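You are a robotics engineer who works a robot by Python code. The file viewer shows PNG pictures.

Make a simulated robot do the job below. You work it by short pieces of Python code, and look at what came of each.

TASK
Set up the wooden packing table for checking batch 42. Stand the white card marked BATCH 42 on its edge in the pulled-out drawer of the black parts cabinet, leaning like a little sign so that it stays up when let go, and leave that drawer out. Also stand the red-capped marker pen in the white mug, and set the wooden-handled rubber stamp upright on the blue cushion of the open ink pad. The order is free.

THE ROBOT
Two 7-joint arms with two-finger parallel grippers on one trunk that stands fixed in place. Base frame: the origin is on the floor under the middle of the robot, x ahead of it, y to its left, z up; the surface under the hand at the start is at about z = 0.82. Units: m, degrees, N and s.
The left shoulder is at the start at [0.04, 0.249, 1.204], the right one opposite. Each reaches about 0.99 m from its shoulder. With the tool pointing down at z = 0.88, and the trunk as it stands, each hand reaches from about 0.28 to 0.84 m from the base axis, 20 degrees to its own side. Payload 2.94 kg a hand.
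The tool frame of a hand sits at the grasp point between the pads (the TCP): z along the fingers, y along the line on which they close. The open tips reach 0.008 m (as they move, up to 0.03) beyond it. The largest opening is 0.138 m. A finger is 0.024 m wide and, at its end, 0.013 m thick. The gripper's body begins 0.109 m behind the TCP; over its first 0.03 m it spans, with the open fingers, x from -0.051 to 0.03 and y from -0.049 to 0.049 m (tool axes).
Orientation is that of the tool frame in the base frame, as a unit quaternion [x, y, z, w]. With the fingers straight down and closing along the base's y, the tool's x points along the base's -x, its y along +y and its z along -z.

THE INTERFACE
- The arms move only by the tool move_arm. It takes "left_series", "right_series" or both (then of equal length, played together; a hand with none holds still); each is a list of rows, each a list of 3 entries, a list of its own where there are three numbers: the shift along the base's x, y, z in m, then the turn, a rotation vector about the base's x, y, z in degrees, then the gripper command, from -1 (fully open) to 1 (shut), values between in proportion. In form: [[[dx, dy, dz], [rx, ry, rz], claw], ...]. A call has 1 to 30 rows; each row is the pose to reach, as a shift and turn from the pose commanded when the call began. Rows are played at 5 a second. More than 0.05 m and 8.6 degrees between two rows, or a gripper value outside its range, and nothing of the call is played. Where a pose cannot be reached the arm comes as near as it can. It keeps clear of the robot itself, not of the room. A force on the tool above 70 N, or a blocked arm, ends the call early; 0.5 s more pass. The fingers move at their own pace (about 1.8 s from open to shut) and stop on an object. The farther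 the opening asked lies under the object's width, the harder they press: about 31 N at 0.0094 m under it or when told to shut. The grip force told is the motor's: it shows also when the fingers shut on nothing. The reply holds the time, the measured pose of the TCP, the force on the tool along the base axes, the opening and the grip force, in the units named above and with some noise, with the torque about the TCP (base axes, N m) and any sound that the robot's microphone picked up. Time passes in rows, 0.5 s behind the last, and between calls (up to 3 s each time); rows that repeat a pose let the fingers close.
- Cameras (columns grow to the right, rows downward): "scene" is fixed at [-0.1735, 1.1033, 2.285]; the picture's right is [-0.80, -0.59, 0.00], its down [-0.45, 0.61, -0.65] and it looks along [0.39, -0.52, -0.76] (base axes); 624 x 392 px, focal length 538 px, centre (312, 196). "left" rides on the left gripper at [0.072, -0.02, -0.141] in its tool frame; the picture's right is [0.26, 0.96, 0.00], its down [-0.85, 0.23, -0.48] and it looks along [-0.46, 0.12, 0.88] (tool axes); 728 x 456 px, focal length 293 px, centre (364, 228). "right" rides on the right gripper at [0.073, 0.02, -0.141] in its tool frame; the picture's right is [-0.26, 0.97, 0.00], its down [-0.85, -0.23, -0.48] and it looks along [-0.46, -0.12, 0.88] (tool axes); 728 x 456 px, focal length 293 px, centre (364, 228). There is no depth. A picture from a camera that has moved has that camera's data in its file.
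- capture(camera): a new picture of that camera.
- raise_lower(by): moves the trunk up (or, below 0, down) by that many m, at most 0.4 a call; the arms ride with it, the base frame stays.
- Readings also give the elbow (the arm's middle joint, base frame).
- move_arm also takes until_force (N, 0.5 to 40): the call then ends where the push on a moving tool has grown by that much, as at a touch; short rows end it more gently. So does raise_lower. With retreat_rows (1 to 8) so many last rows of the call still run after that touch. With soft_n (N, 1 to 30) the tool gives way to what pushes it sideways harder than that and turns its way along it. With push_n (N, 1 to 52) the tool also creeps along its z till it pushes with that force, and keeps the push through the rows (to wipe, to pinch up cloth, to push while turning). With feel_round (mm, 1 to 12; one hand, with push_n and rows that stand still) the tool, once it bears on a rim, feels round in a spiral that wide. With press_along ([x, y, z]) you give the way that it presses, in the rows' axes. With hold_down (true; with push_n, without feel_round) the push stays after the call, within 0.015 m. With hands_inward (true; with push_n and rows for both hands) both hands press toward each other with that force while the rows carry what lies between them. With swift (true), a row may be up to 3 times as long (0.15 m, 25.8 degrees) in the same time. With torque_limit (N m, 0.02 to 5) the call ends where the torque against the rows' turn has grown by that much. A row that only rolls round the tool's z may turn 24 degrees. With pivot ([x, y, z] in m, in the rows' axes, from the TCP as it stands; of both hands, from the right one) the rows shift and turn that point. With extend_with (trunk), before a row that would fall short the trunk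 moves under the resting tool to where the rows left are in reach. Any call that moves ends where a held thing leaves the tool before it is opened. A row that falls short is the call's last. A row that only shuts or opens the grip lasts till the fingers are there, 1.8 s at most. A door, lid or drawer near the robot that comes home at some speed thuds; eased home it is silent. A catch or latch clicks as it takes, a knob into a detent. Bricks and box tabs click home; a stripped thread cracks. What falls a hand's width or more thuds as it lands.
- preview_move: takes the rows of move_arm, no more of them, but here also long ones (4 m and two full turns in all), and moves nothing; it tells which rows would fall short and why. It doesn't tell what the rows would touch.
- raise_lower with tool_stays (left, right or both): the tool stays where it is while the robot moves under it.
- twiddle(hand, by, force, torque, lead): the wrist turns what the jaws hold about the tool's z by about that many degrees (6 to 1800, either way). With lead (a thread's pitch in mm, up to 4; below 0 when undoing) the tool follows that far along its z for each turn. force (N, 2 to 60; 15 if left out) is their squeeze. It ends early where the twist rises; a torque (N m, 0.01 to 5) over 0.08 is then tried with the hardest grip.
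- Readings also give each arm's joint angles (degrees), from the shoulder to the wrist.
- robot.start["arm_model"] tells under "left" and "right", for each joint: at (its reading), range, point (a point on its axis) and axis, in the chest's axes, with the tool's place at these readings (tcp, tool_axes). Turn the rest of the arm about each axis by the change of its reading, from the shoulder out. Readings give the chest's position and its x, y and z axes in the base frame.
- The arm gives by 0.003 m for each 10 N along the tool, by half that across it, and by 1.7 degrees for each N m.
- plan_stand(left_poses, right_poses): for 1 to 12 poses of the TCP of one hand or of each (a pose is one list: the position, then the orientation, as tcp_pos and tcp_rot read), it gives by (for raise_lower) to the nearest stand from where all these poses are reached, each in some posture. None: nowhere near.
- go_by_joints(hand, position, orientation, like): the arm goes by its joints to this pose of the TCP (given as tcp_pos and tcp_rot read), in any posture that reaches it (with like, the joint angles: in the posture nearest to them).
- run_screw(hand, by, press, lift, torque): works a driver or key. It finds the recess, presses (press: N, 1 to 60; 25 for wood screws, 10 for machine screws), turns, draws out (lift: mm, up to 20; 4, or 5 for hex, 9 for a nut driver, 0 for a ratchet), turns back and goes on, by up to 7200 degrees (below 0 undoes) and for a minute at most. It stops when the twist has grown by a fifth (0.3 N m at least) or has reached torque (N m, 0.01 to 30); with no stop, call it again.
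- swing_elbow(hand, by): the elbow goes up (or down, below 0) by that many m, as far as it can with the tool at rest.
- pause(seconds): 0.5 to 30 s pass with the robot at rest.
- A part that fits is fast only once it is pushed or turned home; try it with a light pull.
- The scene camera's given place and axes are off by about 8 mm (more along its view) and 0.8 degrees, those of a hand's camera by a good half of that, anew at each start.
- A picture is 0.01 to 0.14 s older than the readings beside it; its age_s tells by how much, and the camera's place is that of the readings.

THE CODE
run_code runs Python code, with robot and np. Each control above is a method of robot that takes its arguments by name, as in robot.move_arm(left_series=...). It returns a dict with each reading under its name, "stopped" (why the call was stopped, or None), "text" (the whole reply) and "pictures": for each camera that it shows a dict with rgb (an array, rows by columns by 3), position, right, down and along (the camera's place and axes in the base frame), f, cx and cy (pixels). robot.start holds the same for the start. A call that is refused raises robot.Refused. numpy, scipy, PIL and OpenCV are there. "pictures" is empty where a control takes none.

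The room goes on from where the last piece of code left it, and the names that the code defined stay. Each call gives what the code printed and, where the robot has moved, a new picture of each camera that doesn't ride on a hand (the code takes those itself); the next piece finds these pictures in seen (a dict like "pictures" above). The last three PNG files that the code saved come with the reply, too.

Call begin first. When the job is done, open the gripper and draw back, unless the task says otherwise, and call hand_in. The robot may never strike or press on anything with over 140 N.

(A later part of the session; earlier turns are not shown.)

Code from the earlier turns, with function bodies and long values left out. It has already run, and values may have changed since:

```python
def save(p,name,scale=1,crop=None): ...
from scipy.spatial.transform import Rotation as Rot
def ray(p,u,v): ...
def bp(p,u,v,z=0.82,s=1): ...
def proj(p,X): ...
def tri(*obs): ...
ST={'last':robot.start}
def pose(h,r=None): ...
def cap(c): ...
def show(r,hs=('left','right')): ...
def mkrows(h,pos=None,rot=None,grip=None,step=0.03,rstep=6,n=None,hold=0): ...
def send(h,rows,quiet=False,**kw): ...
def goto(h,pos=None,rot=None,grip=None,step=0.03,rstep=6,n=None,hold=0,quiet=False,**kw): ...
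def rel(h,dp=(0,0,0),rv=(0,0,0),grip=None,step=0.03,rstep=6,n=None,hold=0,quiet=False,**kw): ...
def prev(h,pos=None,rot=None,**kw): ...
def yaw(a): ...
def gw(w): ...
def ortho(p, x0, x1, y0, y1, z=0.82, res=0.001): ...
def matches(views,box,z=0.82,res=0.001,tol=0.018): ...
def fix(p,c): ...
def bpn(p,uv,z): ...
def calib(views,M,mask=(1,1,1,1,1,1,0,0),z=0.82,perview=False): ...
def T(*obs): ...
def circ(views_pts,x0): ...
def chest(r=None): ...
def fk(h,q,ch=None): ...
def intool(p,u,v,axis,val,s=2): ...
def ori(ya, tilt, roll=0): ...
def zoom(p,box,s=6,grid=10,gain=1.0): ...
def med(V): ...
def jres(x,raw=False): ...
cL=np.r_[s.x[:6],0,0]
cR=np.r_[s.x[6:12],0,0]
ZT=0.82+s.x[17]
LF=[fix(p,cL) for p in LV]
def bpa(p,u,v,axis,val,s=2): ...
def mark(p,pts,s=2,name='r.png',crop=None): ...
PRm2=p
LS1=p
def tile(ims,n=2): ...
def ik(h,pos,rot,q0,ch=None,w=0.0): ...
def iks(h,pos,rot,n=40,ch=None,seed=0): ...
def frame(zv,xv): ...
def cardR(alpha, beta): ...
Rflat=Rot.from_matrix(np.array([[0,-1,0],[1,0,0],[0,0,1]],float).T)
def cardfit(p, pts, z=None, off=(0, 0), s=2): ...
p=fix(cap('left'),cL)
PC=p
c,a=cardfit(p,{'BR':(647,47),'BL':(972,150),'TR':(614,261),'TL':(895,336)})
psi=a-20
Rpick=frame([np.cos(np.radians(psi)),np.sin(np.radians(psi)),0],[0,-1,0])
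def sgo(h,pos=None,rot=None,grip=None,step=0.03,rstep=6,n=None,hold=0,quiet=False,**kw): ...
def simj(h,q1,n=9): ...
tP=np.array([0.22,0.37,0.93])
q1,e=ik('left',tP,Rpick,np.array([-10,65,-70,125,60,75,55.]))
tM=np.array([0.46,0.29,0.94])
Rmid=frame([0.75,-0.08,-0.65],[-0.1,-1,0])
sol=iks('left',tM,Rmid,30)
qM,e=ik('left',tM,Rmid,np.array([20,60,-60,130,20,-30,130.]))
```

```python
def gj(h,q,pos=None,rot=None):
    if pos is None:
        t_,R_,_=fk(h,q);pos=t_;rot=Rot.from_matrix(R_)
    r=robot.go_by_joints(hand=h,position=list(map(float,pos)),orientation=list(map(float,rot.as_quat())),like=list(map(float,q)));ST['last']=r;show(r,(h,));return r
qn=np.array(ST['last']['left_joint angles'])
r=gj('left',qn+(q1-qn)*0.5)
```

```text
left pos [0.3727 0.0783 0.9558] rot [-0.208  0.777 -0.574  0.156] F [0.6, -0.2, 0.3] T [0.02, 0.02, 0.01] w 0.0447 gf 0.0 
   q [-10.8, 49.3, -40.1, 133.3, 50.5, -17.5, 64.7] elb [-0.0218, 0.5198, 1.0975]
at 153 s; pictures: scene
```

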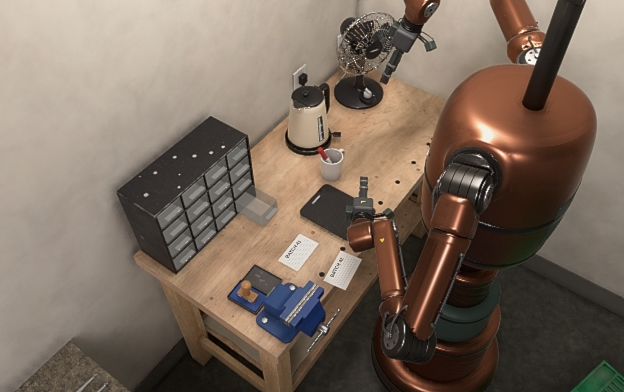

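```python
tP=np.array([0.21,0.345,0.92])
q1,e=ik('left',tP,Rpick,q1);simj('left',q1,5)
r=gj('left',q1,tP,Rpick)
p=fix(cap('left'),cL)
def cardpts(c,a,z):
    Rm=Rot.from_euler('z',a,degrees=True)
    return [np.r_[c,z]+Rm.apply([x,y,0]) for x,y in[(-0.038,-0.0635),(-0.038,0.0635),(0.038,0.0635),(0.038,-0.0635)]]
CP=cardpts(c,a,ZT+0.001)
mark(p,CP,name='l.png');PH0=p
```

```text
tcp [0.3714 0.0775 0.9554] z [ 0.48 -0.83 -0.3 ] cam [0.244 0.153 1.016] wr [0.248 0.29  1.032] el [-0.021  0.518  1.094]
tcp [0.3405 0.0898 0.9501] z [ 0.57 -0.81 -0.12] cam [0.203 0.161 0.991] wr [0.193 0.298 0.981] el [-0.03   0.54   1.122]
tcp [0.3098 0.1423 0.9376] z [ 0.72 -0.69 -0.02] cam [0.16  0.189 0.967] wr [0.124 0.319 0.942] el [-0.039  0.56   1.152]
tcp [0.2696 0.2305 0.9224] z [ 0.88 -0.48  0.01] cam [0.112 0.237 0.948] wr [0.044 0.353 0.92 ] el [-0.046  0.577  1.185]
tcp [0.21  0.345 0.92 ] z [ 0.98 -0.2   0.  ] cam [0.057 0.303 0.94 ] wr [-0.042  0.397  0.92 ] el [-0.051  0.592  1.221]
left pos [0.2086 0.3454 0.9189] rot [ 0.446 -0.548  0.55  -0.445] F [0.4, -0.5, 0.3] T [0.03, -0.02, 0.0] w 0.0447 gf 0.0 
   q [-19.4, 72.0, -77.6, 121.7, 70.1, 79.1, 42.7] elb [-0.0594, 0.5915, 1.2185]
at 155 s; pictures: scene, l.png
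```

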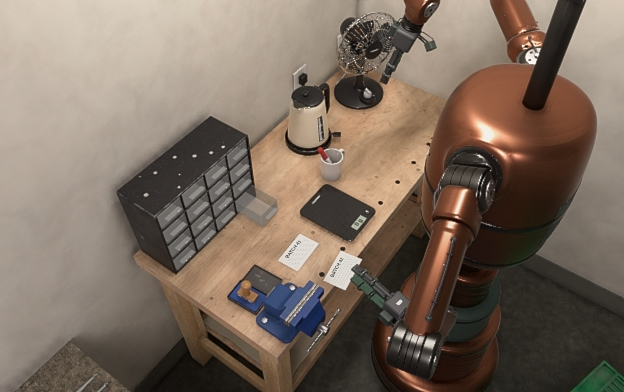

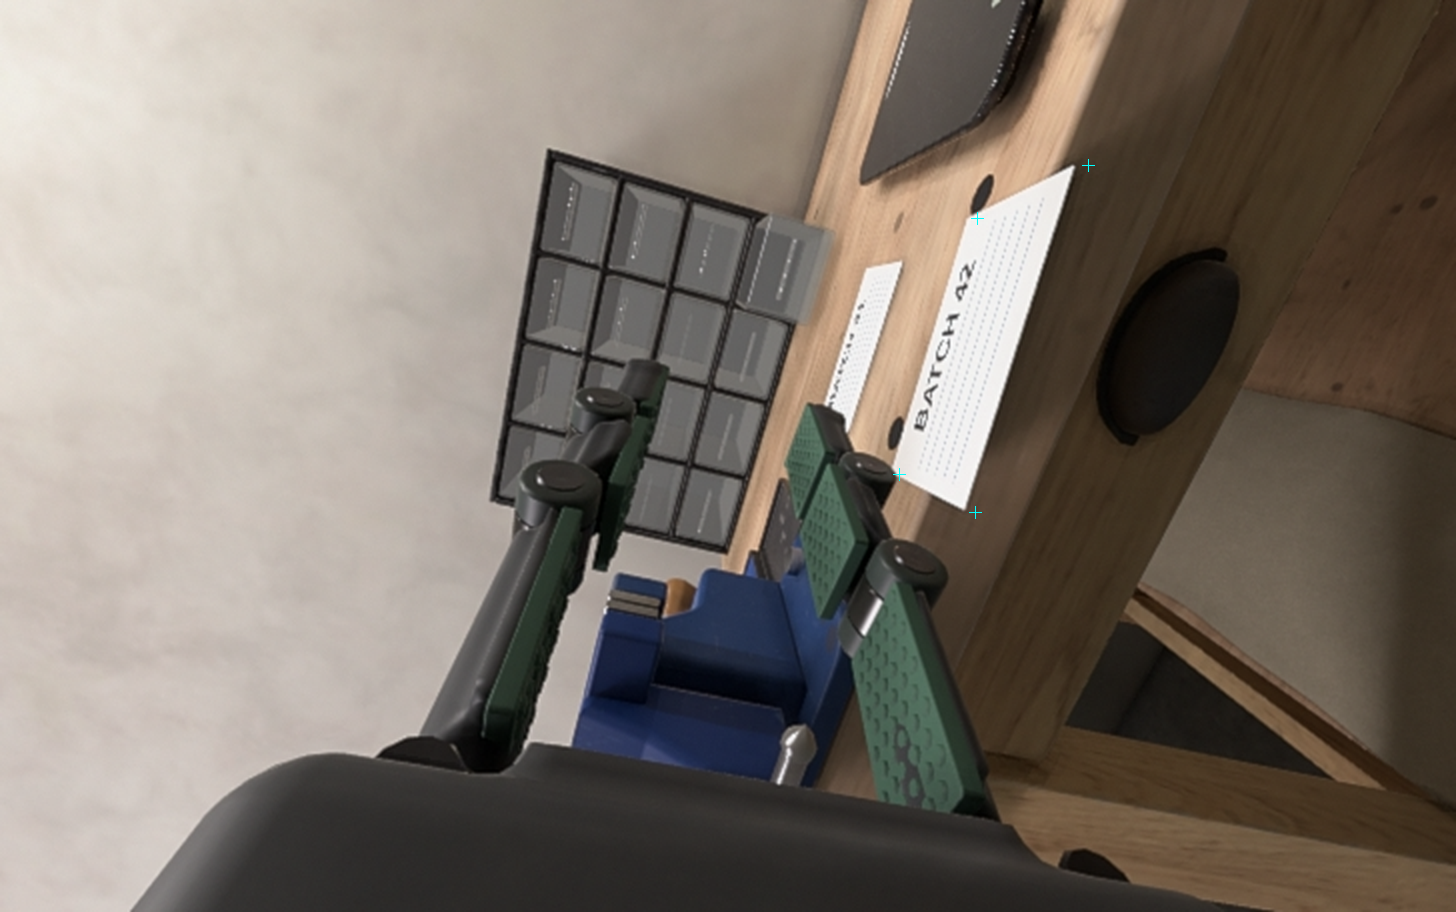

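```python
print([T((PH0,*u),(PC,*v)) for u,v in[((1074,166),(647,47)),((966,509),(972,150)),((967,218),(614,261))]])
r=sgo('left',[0.205,0.338,0.826],Rpick,step=0.015,hold=4)
p=fix(cap('left'),cL);PH1=p;mark(p,CP,name='l.png')
print(p['tcp'][1].as_matrix())
```

```text
[(array([0.2695, 0.2303, 0.8246]), [0.0007, 0.0007]), (array([0.2512, 0.3546, 0.8236]), [0.0003, 0.0003]), (array([0.3436, 0.2417, 0.8251]), [0.0003, 0.0003])]
left pos [0.2066 0.3378 0.8269] rot [-0.447  0.548 -0.545  0.45 ] F [0.2, -0.2, 0.7] T [0.02, 0.0, -0.01] w 0.0447 gf 0.1 
   q [-16.2, 59.2, -79.0, 103.5, 69.5, 80.2, 47.8] elb [-0.0626, 0.5524, 1.1439]
  > left joints allow a turn about the tool's z of: [300.0, -120.0]
[[-0.1951  0.0006  0.9808]
 [-0.9808  0.006  -0.1951]
 [-0.006  -1.     -0.0006]]
at 158 s; pictures: scene, l.png
```

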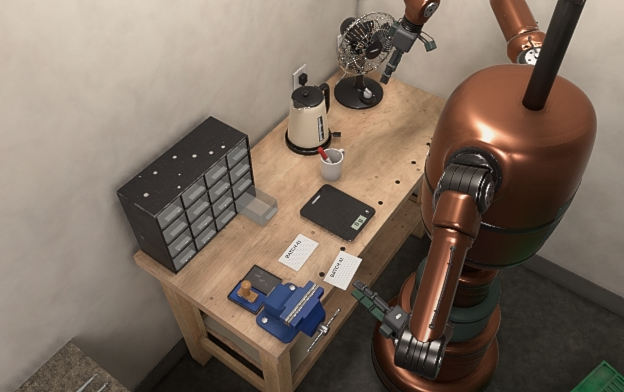

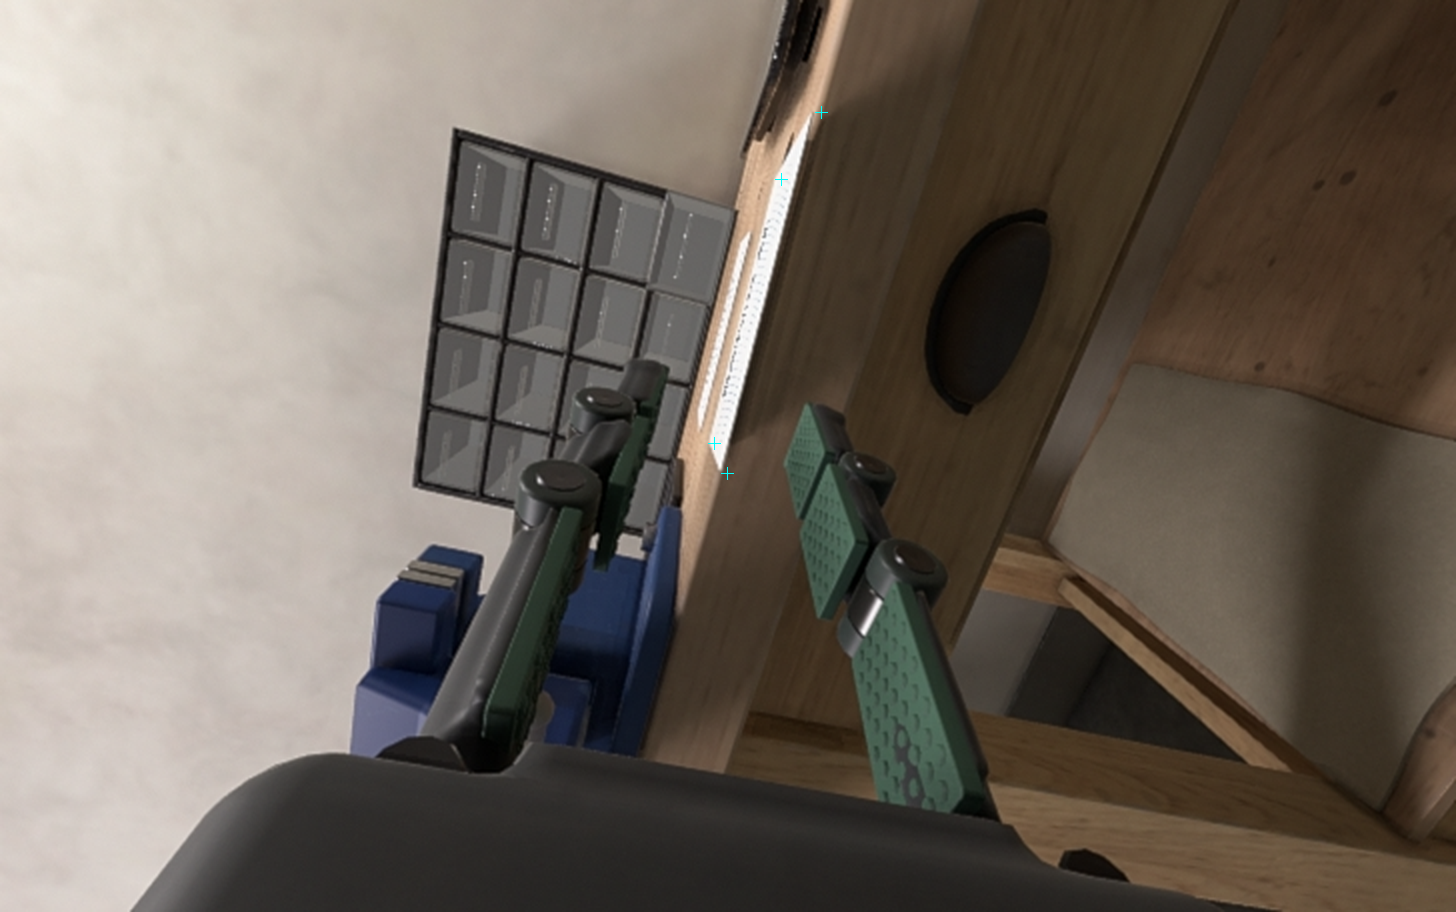

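```python
r=rel('left',grip=1,n=6)
p=fix(cap('left'),cL);PH2=p
r=rel('left',grip=gw(0.024),n=5)
save(np.hstack([zoom(PH2,(320,40,430,250),6,10,1.3),zoom(PH2,(330,160,400,250),12,10,1.6)[:1260]] if False else [zoom(PH2,(320,40,430,250),6,10,1.3),zoom(PH2,(330,150,400,255),12,10,1.6)]),'z.png')
```

```text
left pos [0.2066 0.3379 0.8266] rot [-0.447  0.549 -0.544  0.45 ] F [-0.2, 0.1, 0.2] T [0.02, 0.01, 0.0] w 0.0 gf 24.7 
   q [-16.2, 59.2, -79.0, 103.5, 69.5, 80.1, 47.8] elb [-0.0605, 0.5505, 1.144]
  > left joints allow a turn about the tool's z of: [300.0, -120.0]
left pos [0.2077 0.3367 0.8272] rot [-0.447  0.549 -0.544  0.45 ] F [0.0, 0.3, 0.6] T [0.0, 0.01, 0.0] w 0.024 gf 0.1 
   q [-16.2, 59.3, -78.9, 103.6, 69.5, 80.1, 47.7] elb [-0.0604, 0.5529, 1.1415]
  > left joints allow a turn about the tool's z of: [300.0, -120.0]
at 162 s; pictures: scene, z.png
```

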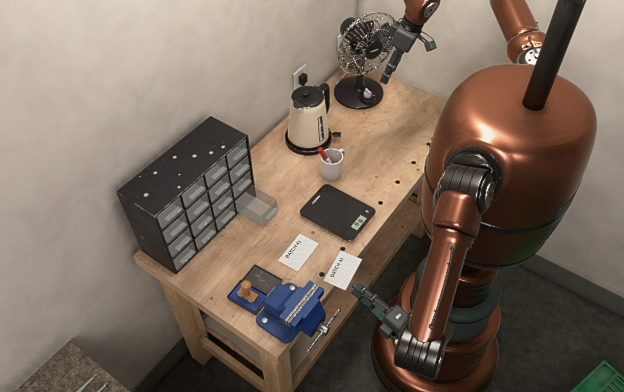

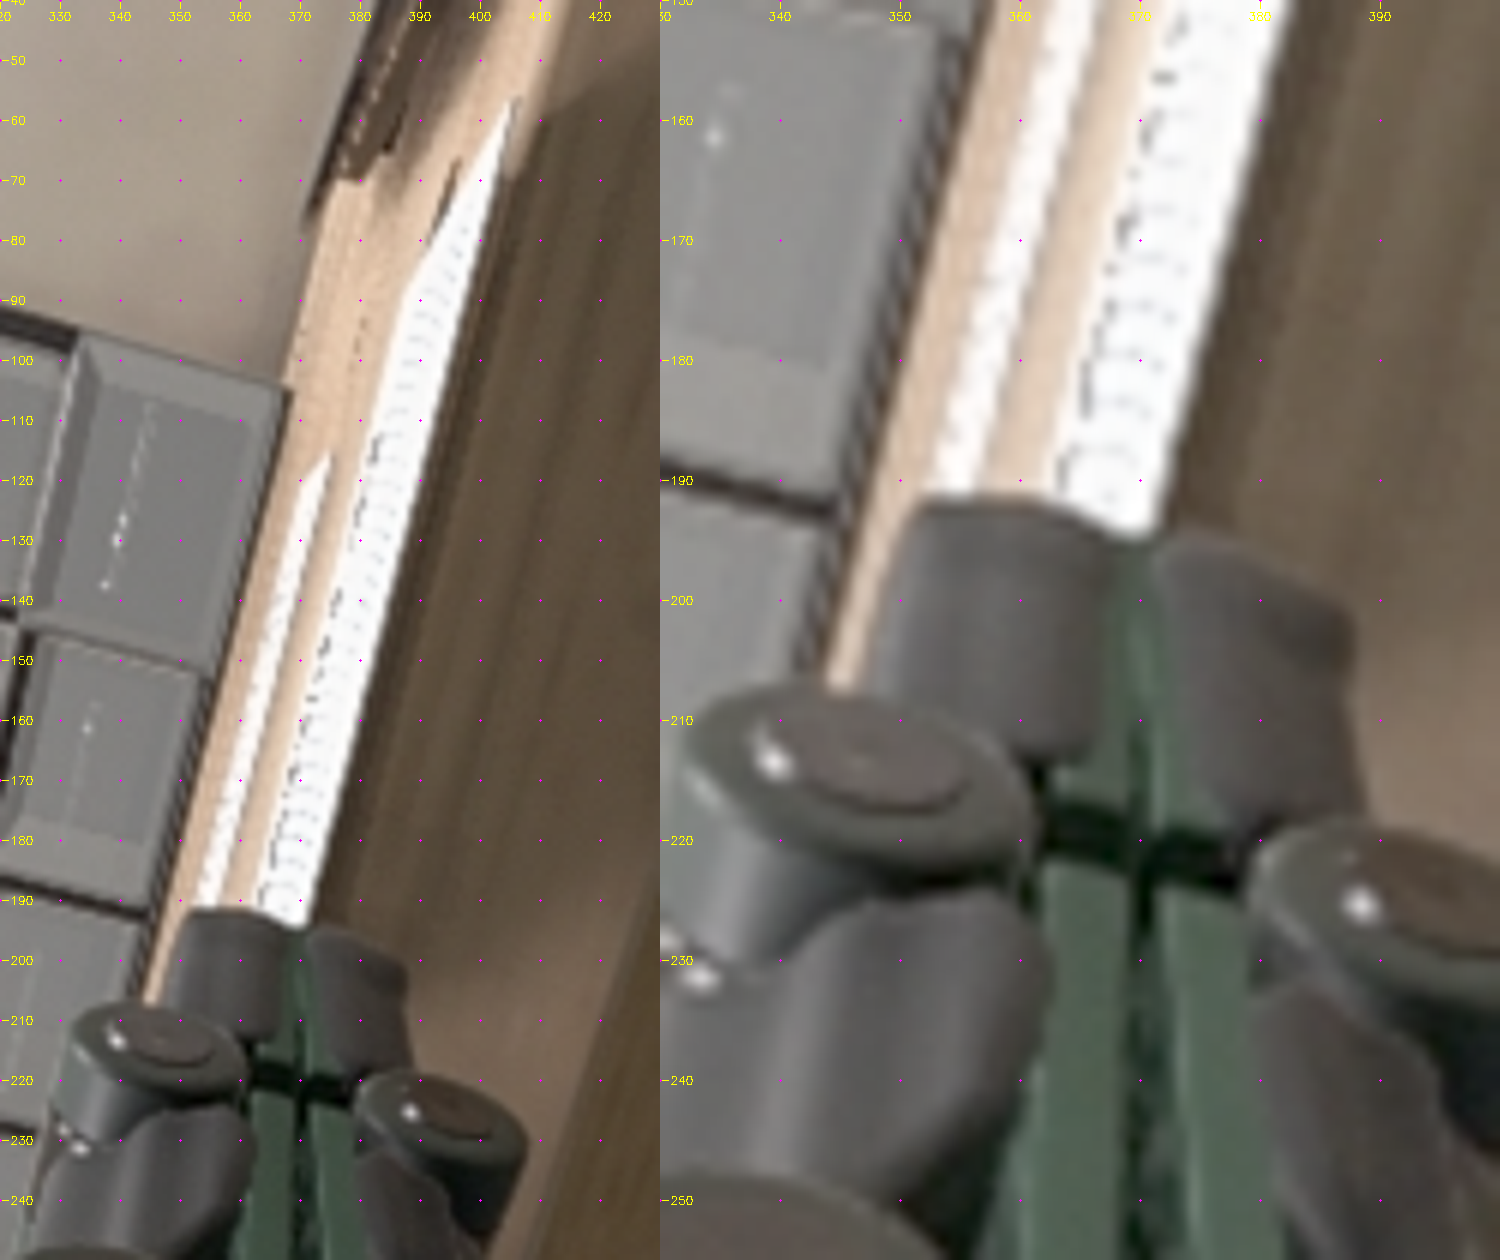

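```python
for uv in[(369.5,195),(370,218)]: print(intool(PH2,*uv,0,0.0116,1))
def onedge(p,u,v,A,B):
    o,d_=ray(p,u,v);n=np.cross(B-A,[0,0,1]);return o+d_*((A-o)@n)/(d_@n)
for uv in[(406,56),(382.5,150),(371,194)]: print(onedge(PH2,*uv,CP[0],CP[1]))
print(onedge(PH1,360,235,CP[0],CP[1]),onedge(PH2,388,88,CP[3],CP[2]))
print(PH2['tcp'][0])
```

```text
[0.0116 0.0004 0.0282]
[ 0.0116  0.0003 -0.0044]
[0.2692 0.2306 0.8226]
[0.2601 0.2929 0.8223]
[0.2555 0.3242 0.8224]
[0.251  0.3545 0.8231] [0.3447 0.2401 0.8224]
[0.2066 0.3379 0.8266]
at 162 s; pictures: none, as the robot has not moved
```

```python
r=sgo('left',[0.222,0.3345,0.8238],Rpick,step=0.005,hold=2,quiet=True)
r=sgo('left',[0.2515,0.3286,0.8238],Rpick,step=0.003,hold=2,until_force=3)
p=fix(cap('left'),cL);PH3=p
print(p['tcp'][0],p['tcp'][1].as_matrix())
save(zoom(p,(300,0,460,280),5,10,1.3),'z.png')
```

```text
left pos [0.2533 0.3307 0.8251] rot [-0.449  0.55  -0.547  0.444] F [0.0, -0.4, -0.1] T [-0.02, 0.01, -0.01] w 0.024 gf 0.0 
   q [-12.8, 59.0, -76.5, 104.8, 72.9, 75.2, 47.5] elb [-0.0408, 0.5527, 1.1379]
  > left joints allow a turn about the tool's z of: [300.0, -120.0]
[0.2533 0.3307 0.8251] [[-0.2029 -0.0082  0.9792]
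 [-0.9792 -0.0012 -0.2029]
 [ 0.0028 -1.     -0.0078]]
at 166 s; pictures: scene, z.png
```

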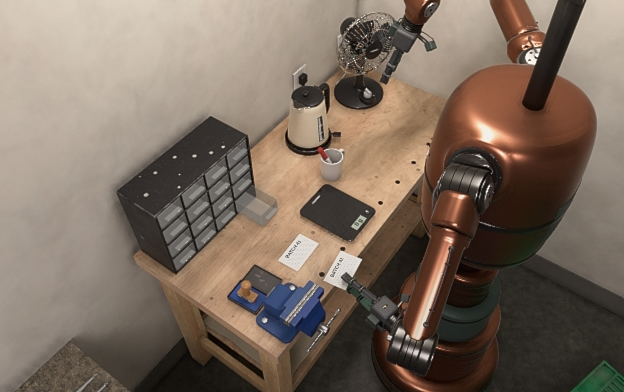

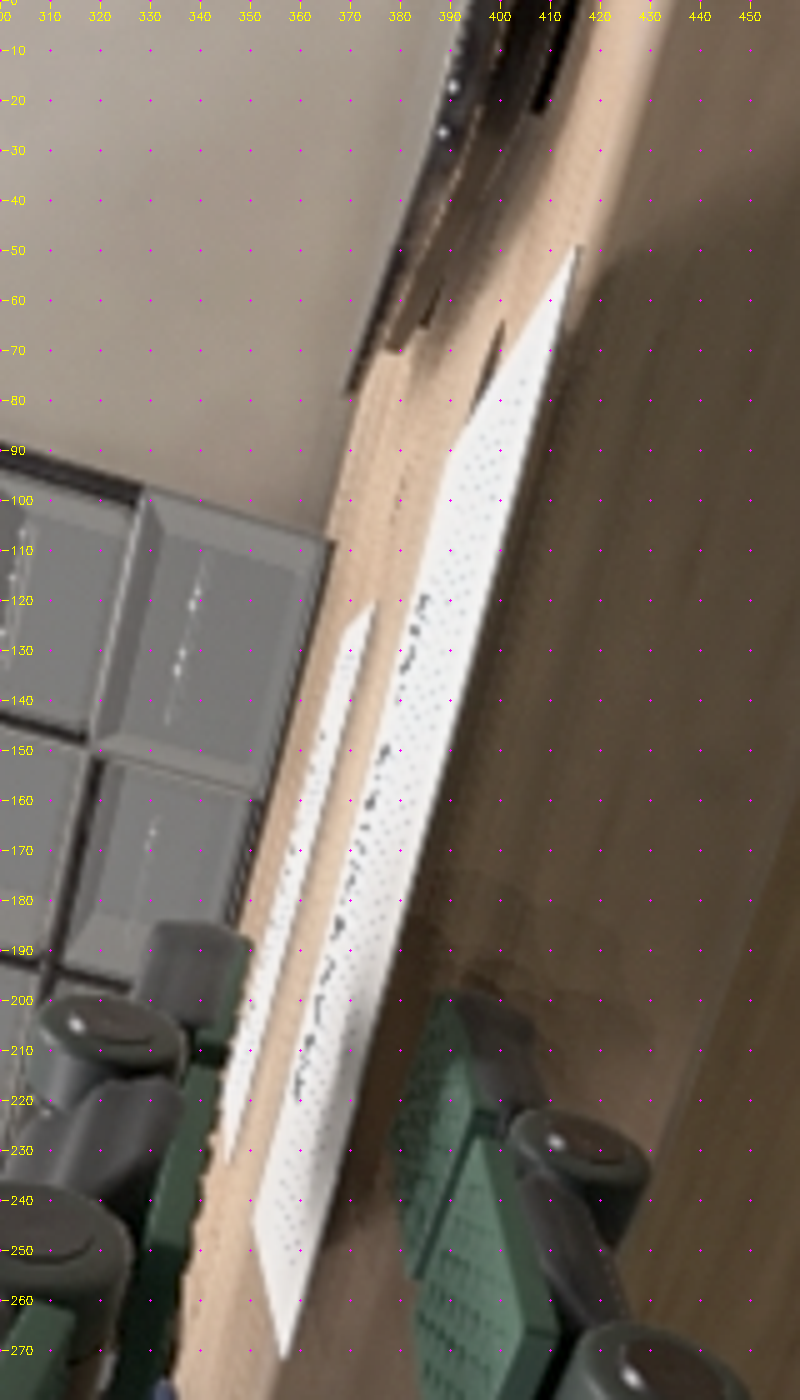

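```python
for uv in[(415.5,49),(376,200),(357,272)]: print(onedge(PH3,*uv,CP[0],CP[1]))
r=rel('left',[-0.0005,0,-0.0006],n=2,quiet=True)
rows=[[[0,0,0],[0,0,0],gw(w)] for w in(0.018,0.013,0.009,0.005)]+[[[0,0,0],[0,0,0],1.0]]*4
r=send('left',rows)
p=fix(cap('left'),cL);PH4=p;tG,RG=p['tcp']
r=rel('left',[-0.002,0,0.025],n=6,hold=2)
p=fix(cap('left'),cL);PH5=p
save(np.hstack([zoom(PH4,(300,0,460,280),4,10,1.3),zoom(PH5,(300,0,460,280),4,10,1.3)]),'z.png')
```

```text
[0.2692 0.2311 0.8234]
[0.2573 0.3119 0.8233]
[0.251  0.3547 0.8234]
left pos [0.2525 0.3299 0.8227] rot [-0.449  0.549 -0.548  0.444] F [-0.6, 0.2, -0.1] T [-0.01, -0.02, -0.02] w 0.0024 gf 26.9 
   q [-12.8, 58.7, -76.5, 104.5, 72.9, 75.2, 47.6] elb [-0.0433, 0.5521, 1.1383]
  > left joints allow a turn about the tool's z of: [300.0, -120.0]
left pos [0.2519 0.3294 0.8495] rot [-0.449  0.549 -0.547  0.444] F [0.6, -0.3, 0.0] T [0.0, -0.03, 0.0] w 0.0024 gf 27.5 
   q [-14.2, 62.0, -75.7, 110.0, 73.3, 74.6, 45.5] elb [-0.0469, 0.5629, 1.1585]
  > left joints allow a turn about the tool's z of: [300.0, -130.0]
at 170 s; pictures: scene, z.png
```

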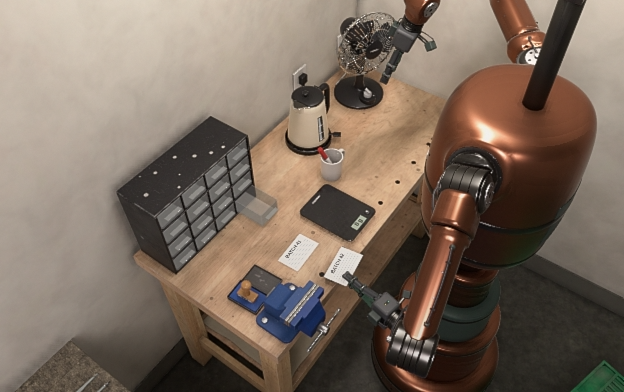

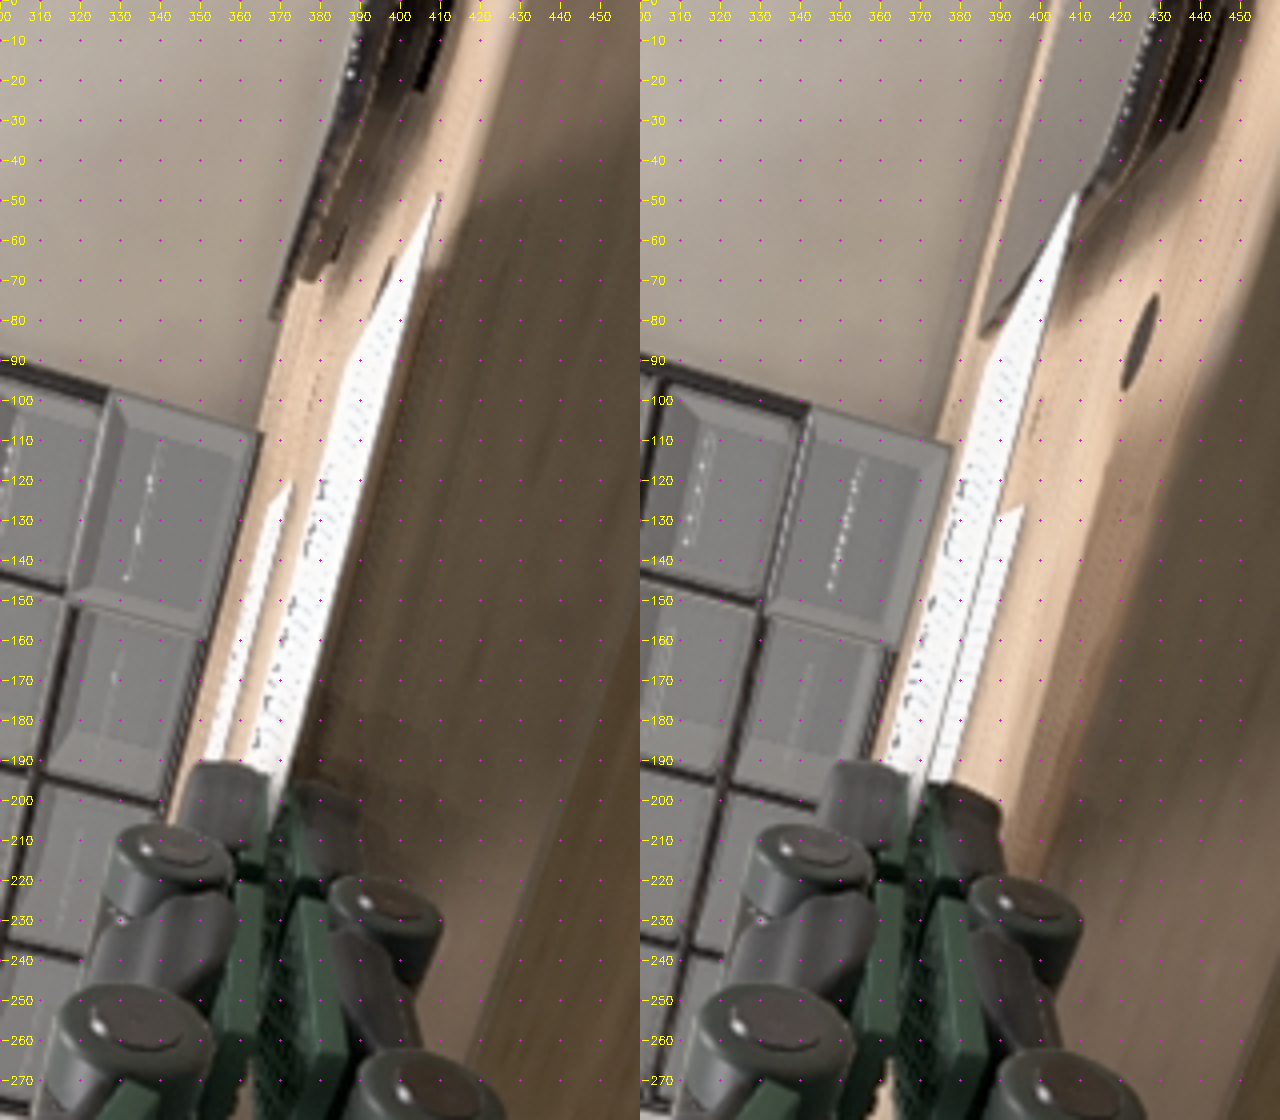

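```python
Rc0=Rot.from_euler('z',a,degrees=True)*Rflat
RcT=RG.inv()*Rc0; cT=RG.inv().apply(np.r_[c,tG[2]]-tG); cT[1]=0.0003
m=RcT.as_matrix();ang=np.degrees(np.arctan2(m[0,1],m[2,1]));print(m,cT,ang)
ca,sa=np.cos(np.radians(ang)),np.sin(np.radians(ang))
RcT=Rot.from_matrix(np.array([[ca,0,-sa],[sa,0,ca],[0,-1,0]]).T);print(RcT.as_matrix())
CORN={'BR':(0.0635,-0.038,0),'TR':(0.0635,0.038,0),'TL':(-0.0635,0.038,0),'BL':(-0.0635,-0.038,0)}
def cardw(t,R): return {k:t+R.apply(cT+RcT.apply(v)) for k,v in CORN.items()}
print({k:proj(PH5,v) for k,v in cardw(*PH5['tcp']).items()})
print('handle2',T((LS1,122,375),(LF[4],752,659),(LF[1],610,600),(PRm2,1092,484)),T((LF[4],663,676),(LF[1],536,587)))
print('handle2 root',T((LS1,119,402),(LF[4],754,677),(LF[1],607,613)))
ZF=0.831
def placepose(xb,yb,alpha,beta,zb=ZF):
    Rc=cardR(alpha,beta);cw=np.array([xb,yb,zb])-Rc.apply([0.0635,0,0])
    Rt=Rc*RcT.inv();return cw-Rt.apply(cT),Rt
def gpts(w=0.008):
    P=[]
    for z,hy,x0,x1 in[(0.03,0.013+w/2,-0.012,0.012),(-0.012,0.02+w/2,-0.014,0.014),(-0.045,0.03+w/2,-0.015,0.015),(-0.109,0.049,-0.051,0.03),(-0.139,0.049,-0.051,0.03),(-0.2,0.055,-0.055,0.055),(-0.30,0.06,-0.06,0.06)]:
        P+=[[x,y,z] for x in(x0,x1) for y in(-hy,hy)]
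    return np.array(P)
for al,be,xb in[(18,10,0.662),(15,10,0.662),(15,8,0.666),(12,8,0.664),(20,12,0.66)]:
    t,R=placepose(xb,0.274,al,be);P=t+R.apply(gpts())
    print(al,be,xb,t,'xmax by section',P[:,0].reshape(-1,4).max(1).round(3),'zmin',P[:,2].reshape(-1,4).min(1).round(3))
```

```text
[[ 0.9392 -0.3432  0.0046]
 [ 0.0024 -0.0068 -1.    ]
 [ 0.3432  0.9392 -0.0056]] [0.0221 0.0003 0.0508] -20.07322641889814
[[ 0.9393 -0.3432  0.    ]
 [ 0.      0.     -1.    ]
 [ 0.3432  0.9393  0.    ]]
{'BR': array([412.8268,  43.3603]), 'TR': array([388.7209,  88.1112]), 'TL': array([349.3457, 241.9523]), 'BL': array([353.9988, 268.3907])}
handle2 (array([0.7049, 0.3027, 0.9361]), [0.0011, 0.0019, 0.0017, 0.0014]) (array([0.7064, 0.2462, 0.9339]), [0.0013, 0.0013])
handle2 root (array([0.7211, 0.301 , 0.9346]), [0.0007, 0.0017, 0.0017])
18 10 0.662 [0.6661 0.3175 0.9312] xmax by section [0.692 0.689 0.691 0.7   0.693 0.685 0.668] zmin [0.907 0.918 0.927 0.932 0.942 0.938 0.967]
15 10 0.662 [0.6684 0.3172 0.9312] xmax by section [0.693 0.692 0.696 0.707 0.702 0.697 0.685] zmin [0.907 0.918 0.927 0.932 0.942 0.938 0.967]
15 8 0.666 [0.669  0.3163 0.9317] xmax by section [0.694 0.693 0.696 0.705 0.699 0.694 0.68 ] zmin [0.908 0.919 0.928 0.934 0.944 0.941 0.97 ]
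12 8 0.664 [0.6692 0.3161 0.9317] xmax by section [0.693 0.693 0.698 0.711 0.706 0.704 0.695] zmin [0.908 0.919 0.928 0.934 0.944 0.941 0.97 ]
20 12 0.66 [0.6659 0.3188 0.9305] xmax by section [0.693 0.689 0.69  0.699 0.691 0.682 0.663] zmin [0.906 0.917 0.925 0.929 0.939 0.936 0.964]
at 170 s; pictures: none, as the robot has not moved
```

```python
r=sgo('left',[0.28,0.31,0.92],Rpick,step=0.02,quiet=True)
r=sgo('left',[0.46,0.27,0.98],Rpick,step=0.025)
tPl,RPl=placepose(0.664,0.274,17,10)
tHov=np.array([0.58,0.31,1.06])
# joint continuity check
t0,R0_=pose('left');q=np.array(ST['last']['left_joint angles']);rv=(RPl*R0_.inv()).as_rotvec()
for s_ in np.linspace(0,1,8):
    q,e=ik('left',t0+(tHov-t0)*s_,Rot.from_rotvec(rv*s_)*R0_,q,w=1e-4);f_=fk('left',q);print(q.round(),round(e,4),'wr',f_[2][5].round(3),'el',f_[2][3].round(3))
prev('left',tHov,RPl)
```

```text
left pos [0.4631 0.2691 0.9811] rot [-0.445  0.549 -0.547  0.448] F [0.9, -0.2, -0.6] T [0.04, 0.0, -0.02] w 0.0024 gf 27.4 
   q [5.7, 67.0, -61.0, 130.5, 110.1, 57.4, 22.7] elb [0.0664, 0.5805, 1.1795]
  > left joints allow a turn about the tool's z of: [200.0, -220.0]
[  6.  67. -61. 130. 110.  57.  23.] 0.0 wr [0.211 0.321 0.981] el [0.065 0.582 1.18 ]
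[  9.  71. -63. 126.  98.  51.  27.] 0.0 wr [0.241 0.369 0.977] el [0.076 0.592 1.205]
[ 13.  74. -67. 120.  83.  46.  33.] 0.0 wr [0.279 0.417 0.984] el [0.092 0.599 1.229]
[ 20.  77. -72. 113.  66.  45.  41.] 0.0 wr [0.324 0.46  1.   ] el [0.112 0.602 1.252]
[ 28.  79. -78. 105.  50.  46.  49.] 0.0 wr [0.373 0.496 1.025] el [0.137 0.601 1.273]
[ 37.  79. -84.  97.  35.  49.  56.] 0.0 wr [0.425 0.523 1.06 ] el [0.164 0.596 1.292]
[ 47.  78. -89.  88.  21.  53.  61.] 0.0 wr [0.476 0.54  1.101] el [0.192 0.588 1.31 ]
[ 56.  76. -94.  79.   9.  58.  63.] 0.0 wr [0.524 0.545 1.147] el [0.221 0.576 1.327]
every row is in reach
at 174 s; pictures: scene
```

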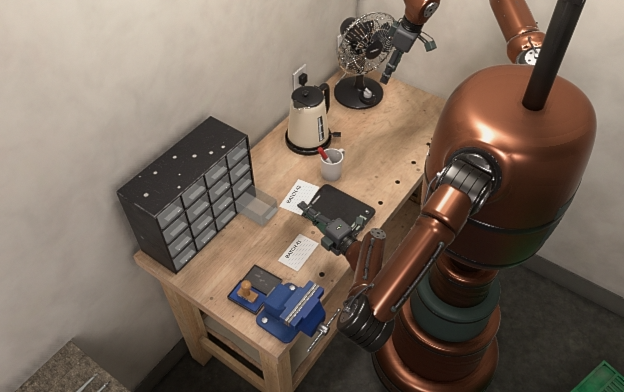

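```python
r=sgo('left',[0.51,0.27,1.075],Rpick,step=0.025)
r=sgo('left',[0.58,0.31,1.09],RPl,rstep=5,hold=2)
p=fix(cap('left'),cL);mark(p,list(cardw(*p['tcp']).values()),name='l.png')
```

```text
left pos [0.5096 0.2745 1.077 ] rot [-0.446  0.549 -0.547  0.448] F [-0.9, 0.6, -0.5] T [0.02, 0.01, 0.02] w 0.0024 gf 27.0 
   q [14.8, 75.7, -54.9, 138.8, 129.4, 56.5, 16.9] elb [0.1051, 0.6008, 1.2459]
  > left joints allow a turn about the tool's z of: [200.0, -200.0]
left pos [0.5778 0.3086 1.0882] rot [ 0.445  0.685 -0.399  0.417] F [0.9, 0.5, -0.3] T [-0.01, -0.01, -0.03] w 0.0024 gf 26.9 
   q [52.1, 78.5, -85.7, 81.1, 3.4, 58.4, 68.3] elb [0.2082, 0.584, 1.3256]
  > left joints allow a turn about the tool's z of: [270.0, -130.0]
at 180 s; pictures: scene, l.png
```

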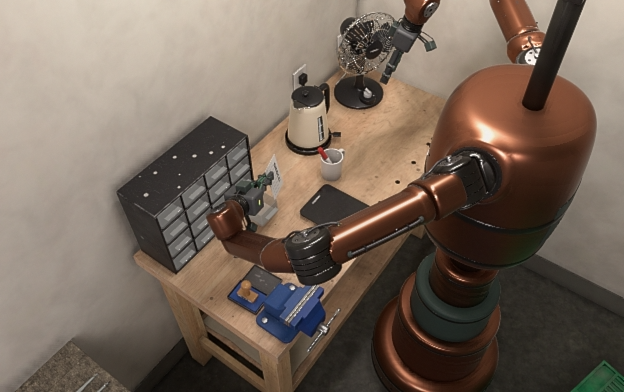

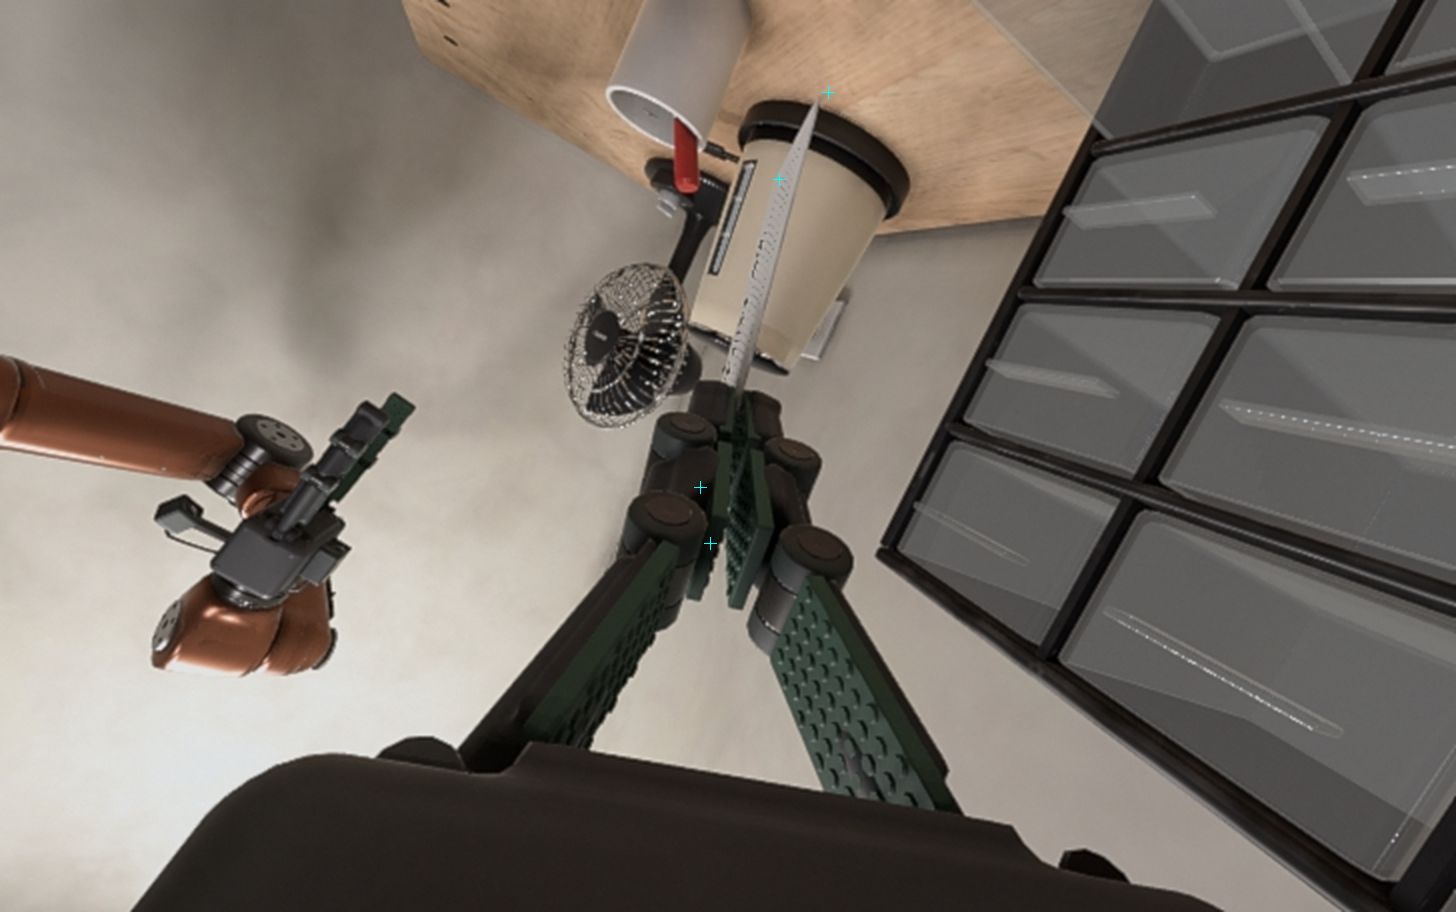

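```python
r=sgo('right',[0.46,0.0,1.12],ori(20,28),grip=-1,quiet=True)
r=sgo('right',[0.49,0.17,0.99],ori(25,38),hold=1)
tPl,RPl=placepose(0.655,0.274,17,10)
r=sgo('left',tPl+[-0.015,0,0.10],RPl,step=0.015,hold=1,quiet=True)
r=sgo('left',tPl+[0,0,0.075],RPl,step=0.01,hold=3)
pl=fix(cap('left'),cL);pr=fix(cap('right'),cR)
DR=[np.array(v) for v in[(0.613,0.2325,0.888),(0.613,0.318,0.888),(0.722,0.319,0.889),(0.722,0.232,0.889),(0.614,0.233,0.830),(0.614,0.3175,0.830)]]
W=cardw(*pl['tcp']);print(W)
mark(pl,list(W.values())+DR,name='l.png');mark(pr,list(W.values())+DR,s=4,name='r.png',crop=(230,60,560,380))
```

```text
right pos [0.4898 0.1705 0.9897] rot [-0.206  0.923  0.069  0.317] F [0.0, 0.1, 0.0] T [0.04, -0.01, 0.01] w 0.1378 gf 0.0 
   q [77.6, 16.0, -81.0, 98.5, -141.7, 74.5, -100.3] elb [0.4108, -0.2291, 1.2777]
  > right joints allow a turn about the tool's z of: [300.0, -160.0]
left pos [0.6608 0.3179 1.0069] rot [ 0.447  0.686 -0.397  0.416] F [-0.5, -0.5, -0.4] T [0.02, 0.01, 0.03] w 0.0024 gf 27.2 
   q [54.3, 57.4, -91.6, 46.7, 6.7, 71.7, 65.9] elb [0.2882, 0.5074, 1.2454]
  > left joints allow a turn about the tool's z of: [250.0, -120.0]
{'BR': array([0.6449, 0.311 , 0.9067]), 'TR': array([0.6669, 0.2383, 0.9066]), 'TL': array([0.6879, 0.2445, 1.0317]), 'BL': array([0.6659, 0.3172, 1.0318])}
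at 188 s; pictures: scene, l.png, r.png
```

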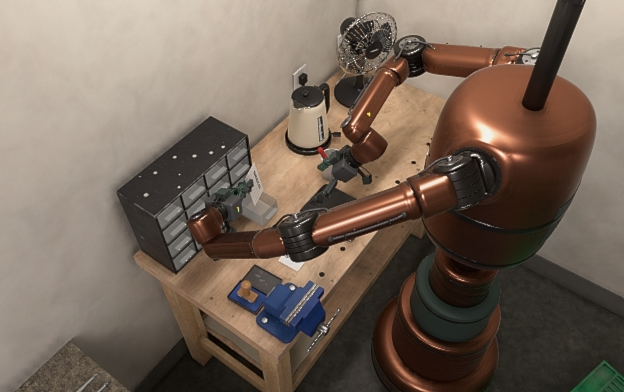

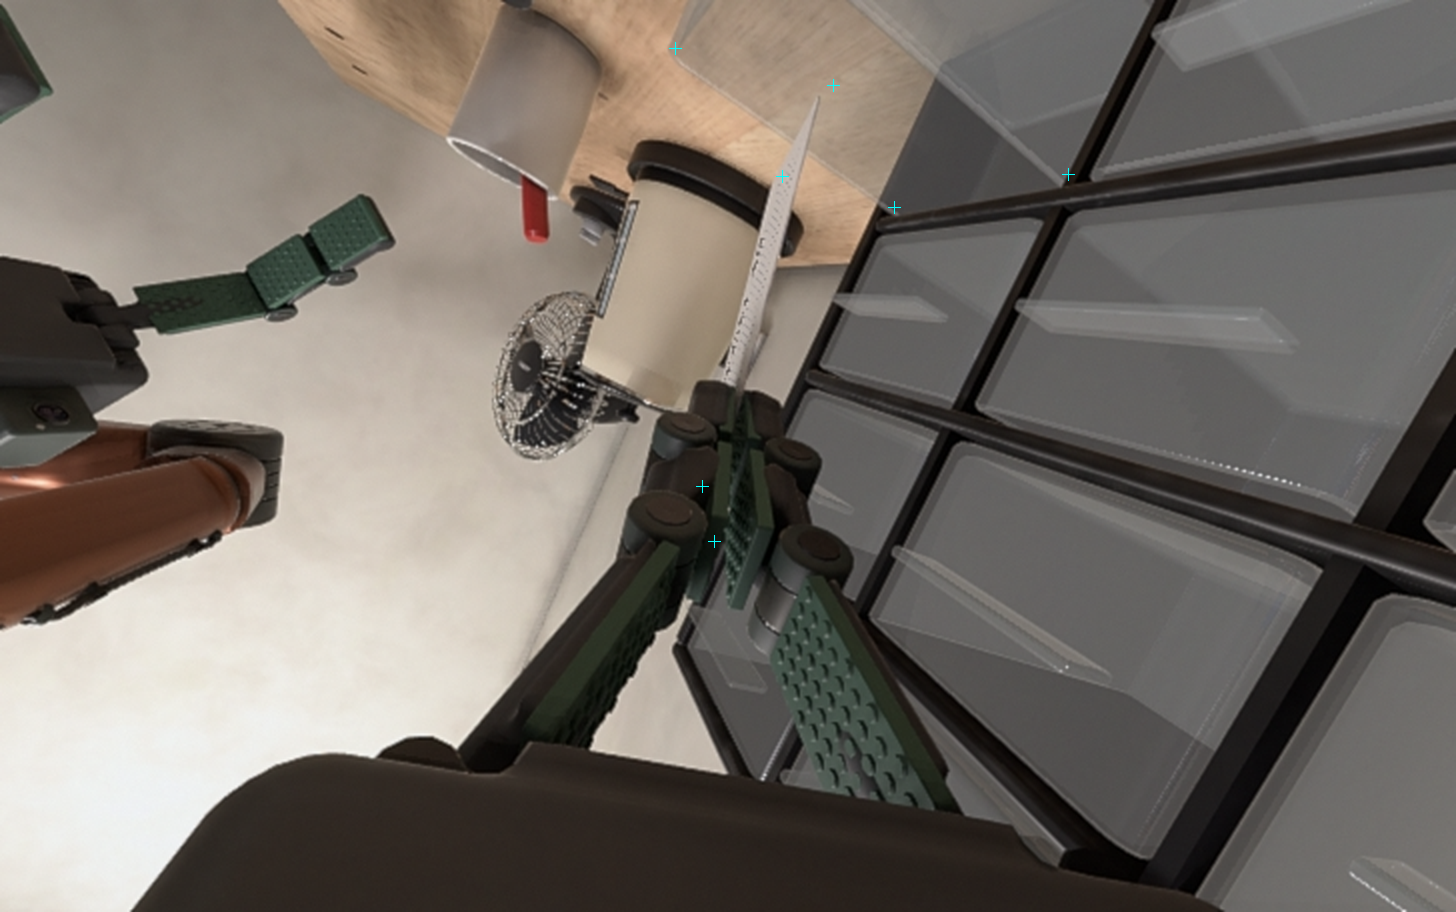

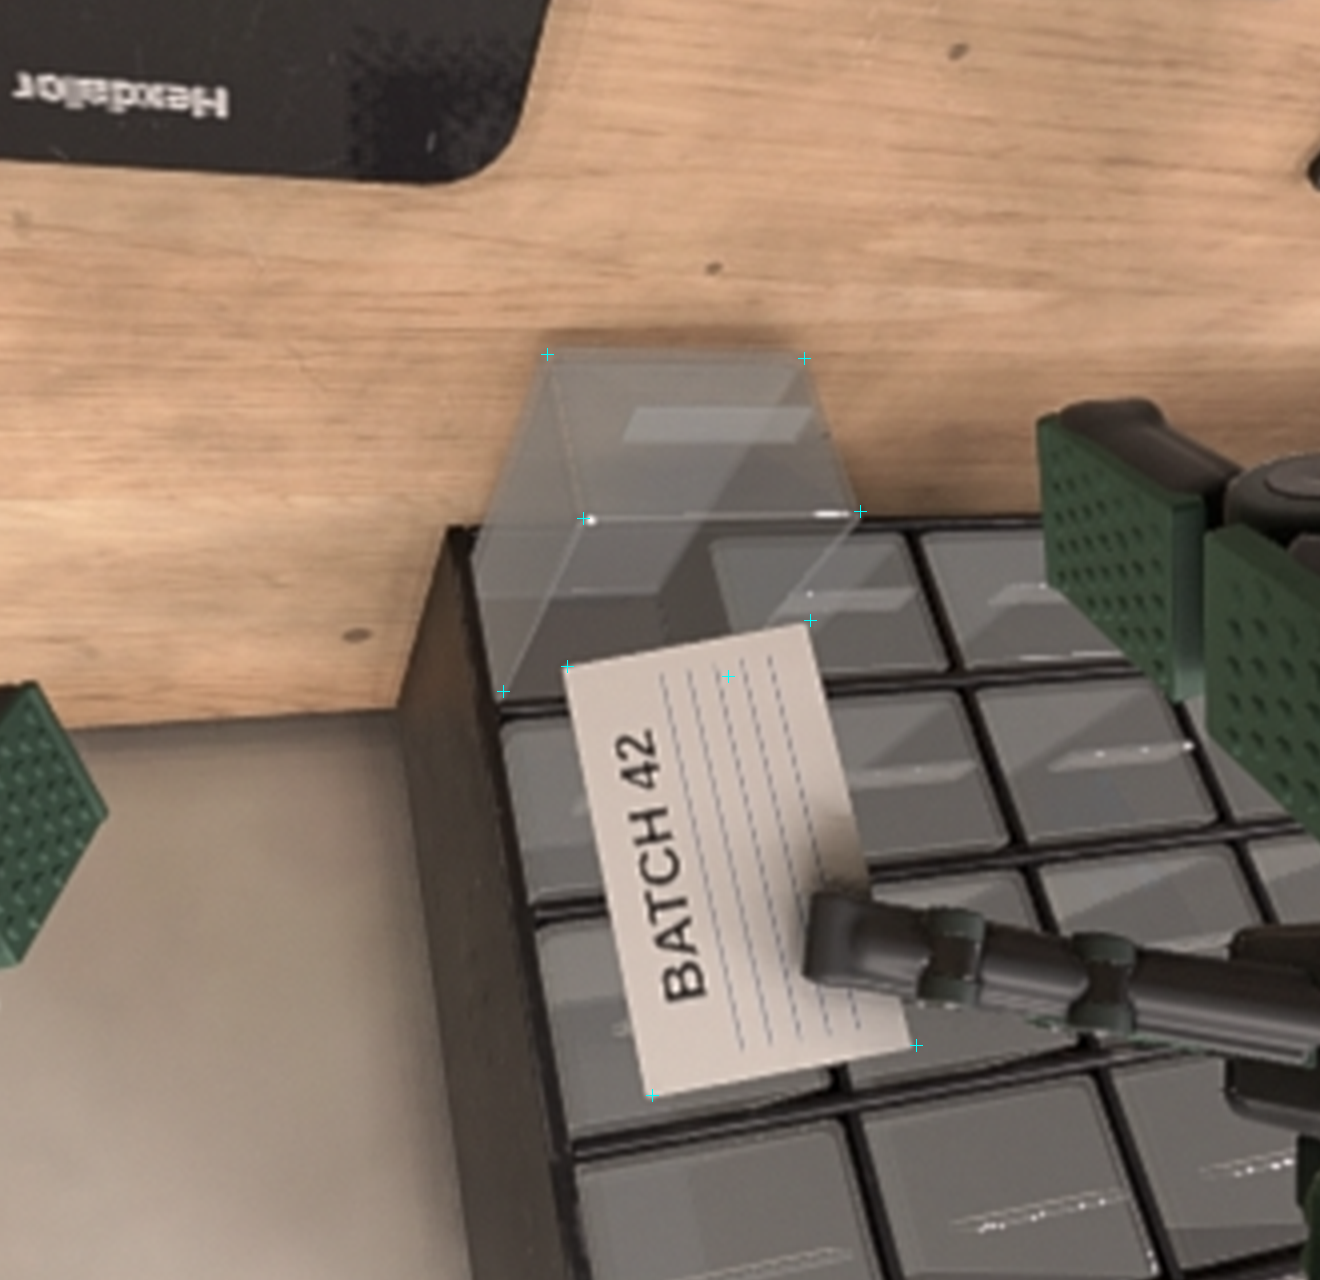

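```python
r=rel('left',[-0.025,0,0.01],step=0.01,quiet=True)
r=robot.raise_lower(by=-0.09,tool_stays='both');ST['last']=r;show(r)
r=sgo('left',tPl+[0,0,0.07],RPl,step=0.008,hold=3)
prev('left',tPl+[0.012,0,-0.005],RPl,step=0.01)
pl=fix(cap('left'),cL);print(cardw(*pl['tcp']))
```

```text
left pos [0.6374 0.3175 1.0176] rot [ 0.447  0.685 -0.397  0.417] F [0.4, -0.7, -0.4] T [0.05, 0.0, -0.02] w 0.0024 gf 27.3 
   q [59.1, 73.6, -88.2, 69.8, 3.5, 63.9, 71.8] elb [0.2568, 0.5612, 1.2391]
right pos [0.4893 0.172  0.9904] rot [-0.206  0.923  0.07   0.317] F [0.2, 0.7, 0.4] T [0.04, 0.0, 0.01] w 0.1378 gf 0.0 
   q [84.4, 18.9, -73.5, 103.8, -134.2, 81.6, -102.1] elb [0.4306, -0.2342, 1.2284]
left pos [0.6596 0.3182 0.9998] rot [ 0.445  0.687 -0.396  0.416] F [-0.4, 0.5, -0.5] T [0.01, 0.03, -0.05] w 0.0024 gf 27.1 
   q [59.4, 68.8, -88.9, 62.4, 4.1, 66.2, 71.6] elb [0.2754, 0.5443, 1.2191]
  > left joints allow a turn about the tool's z of: [260.0, -120.0]
every row is in reach
{'BR': array([0.6435, 0.3113, 0.8996]), 'TR': array([0.6659, 0.2387, 0.8994]), 'TL': array([0.6871, 0.2449, 1.0245]), 'BL': array([0.6647, 0.3175, 1.0247])}
at 193 s; pictures: scene
```

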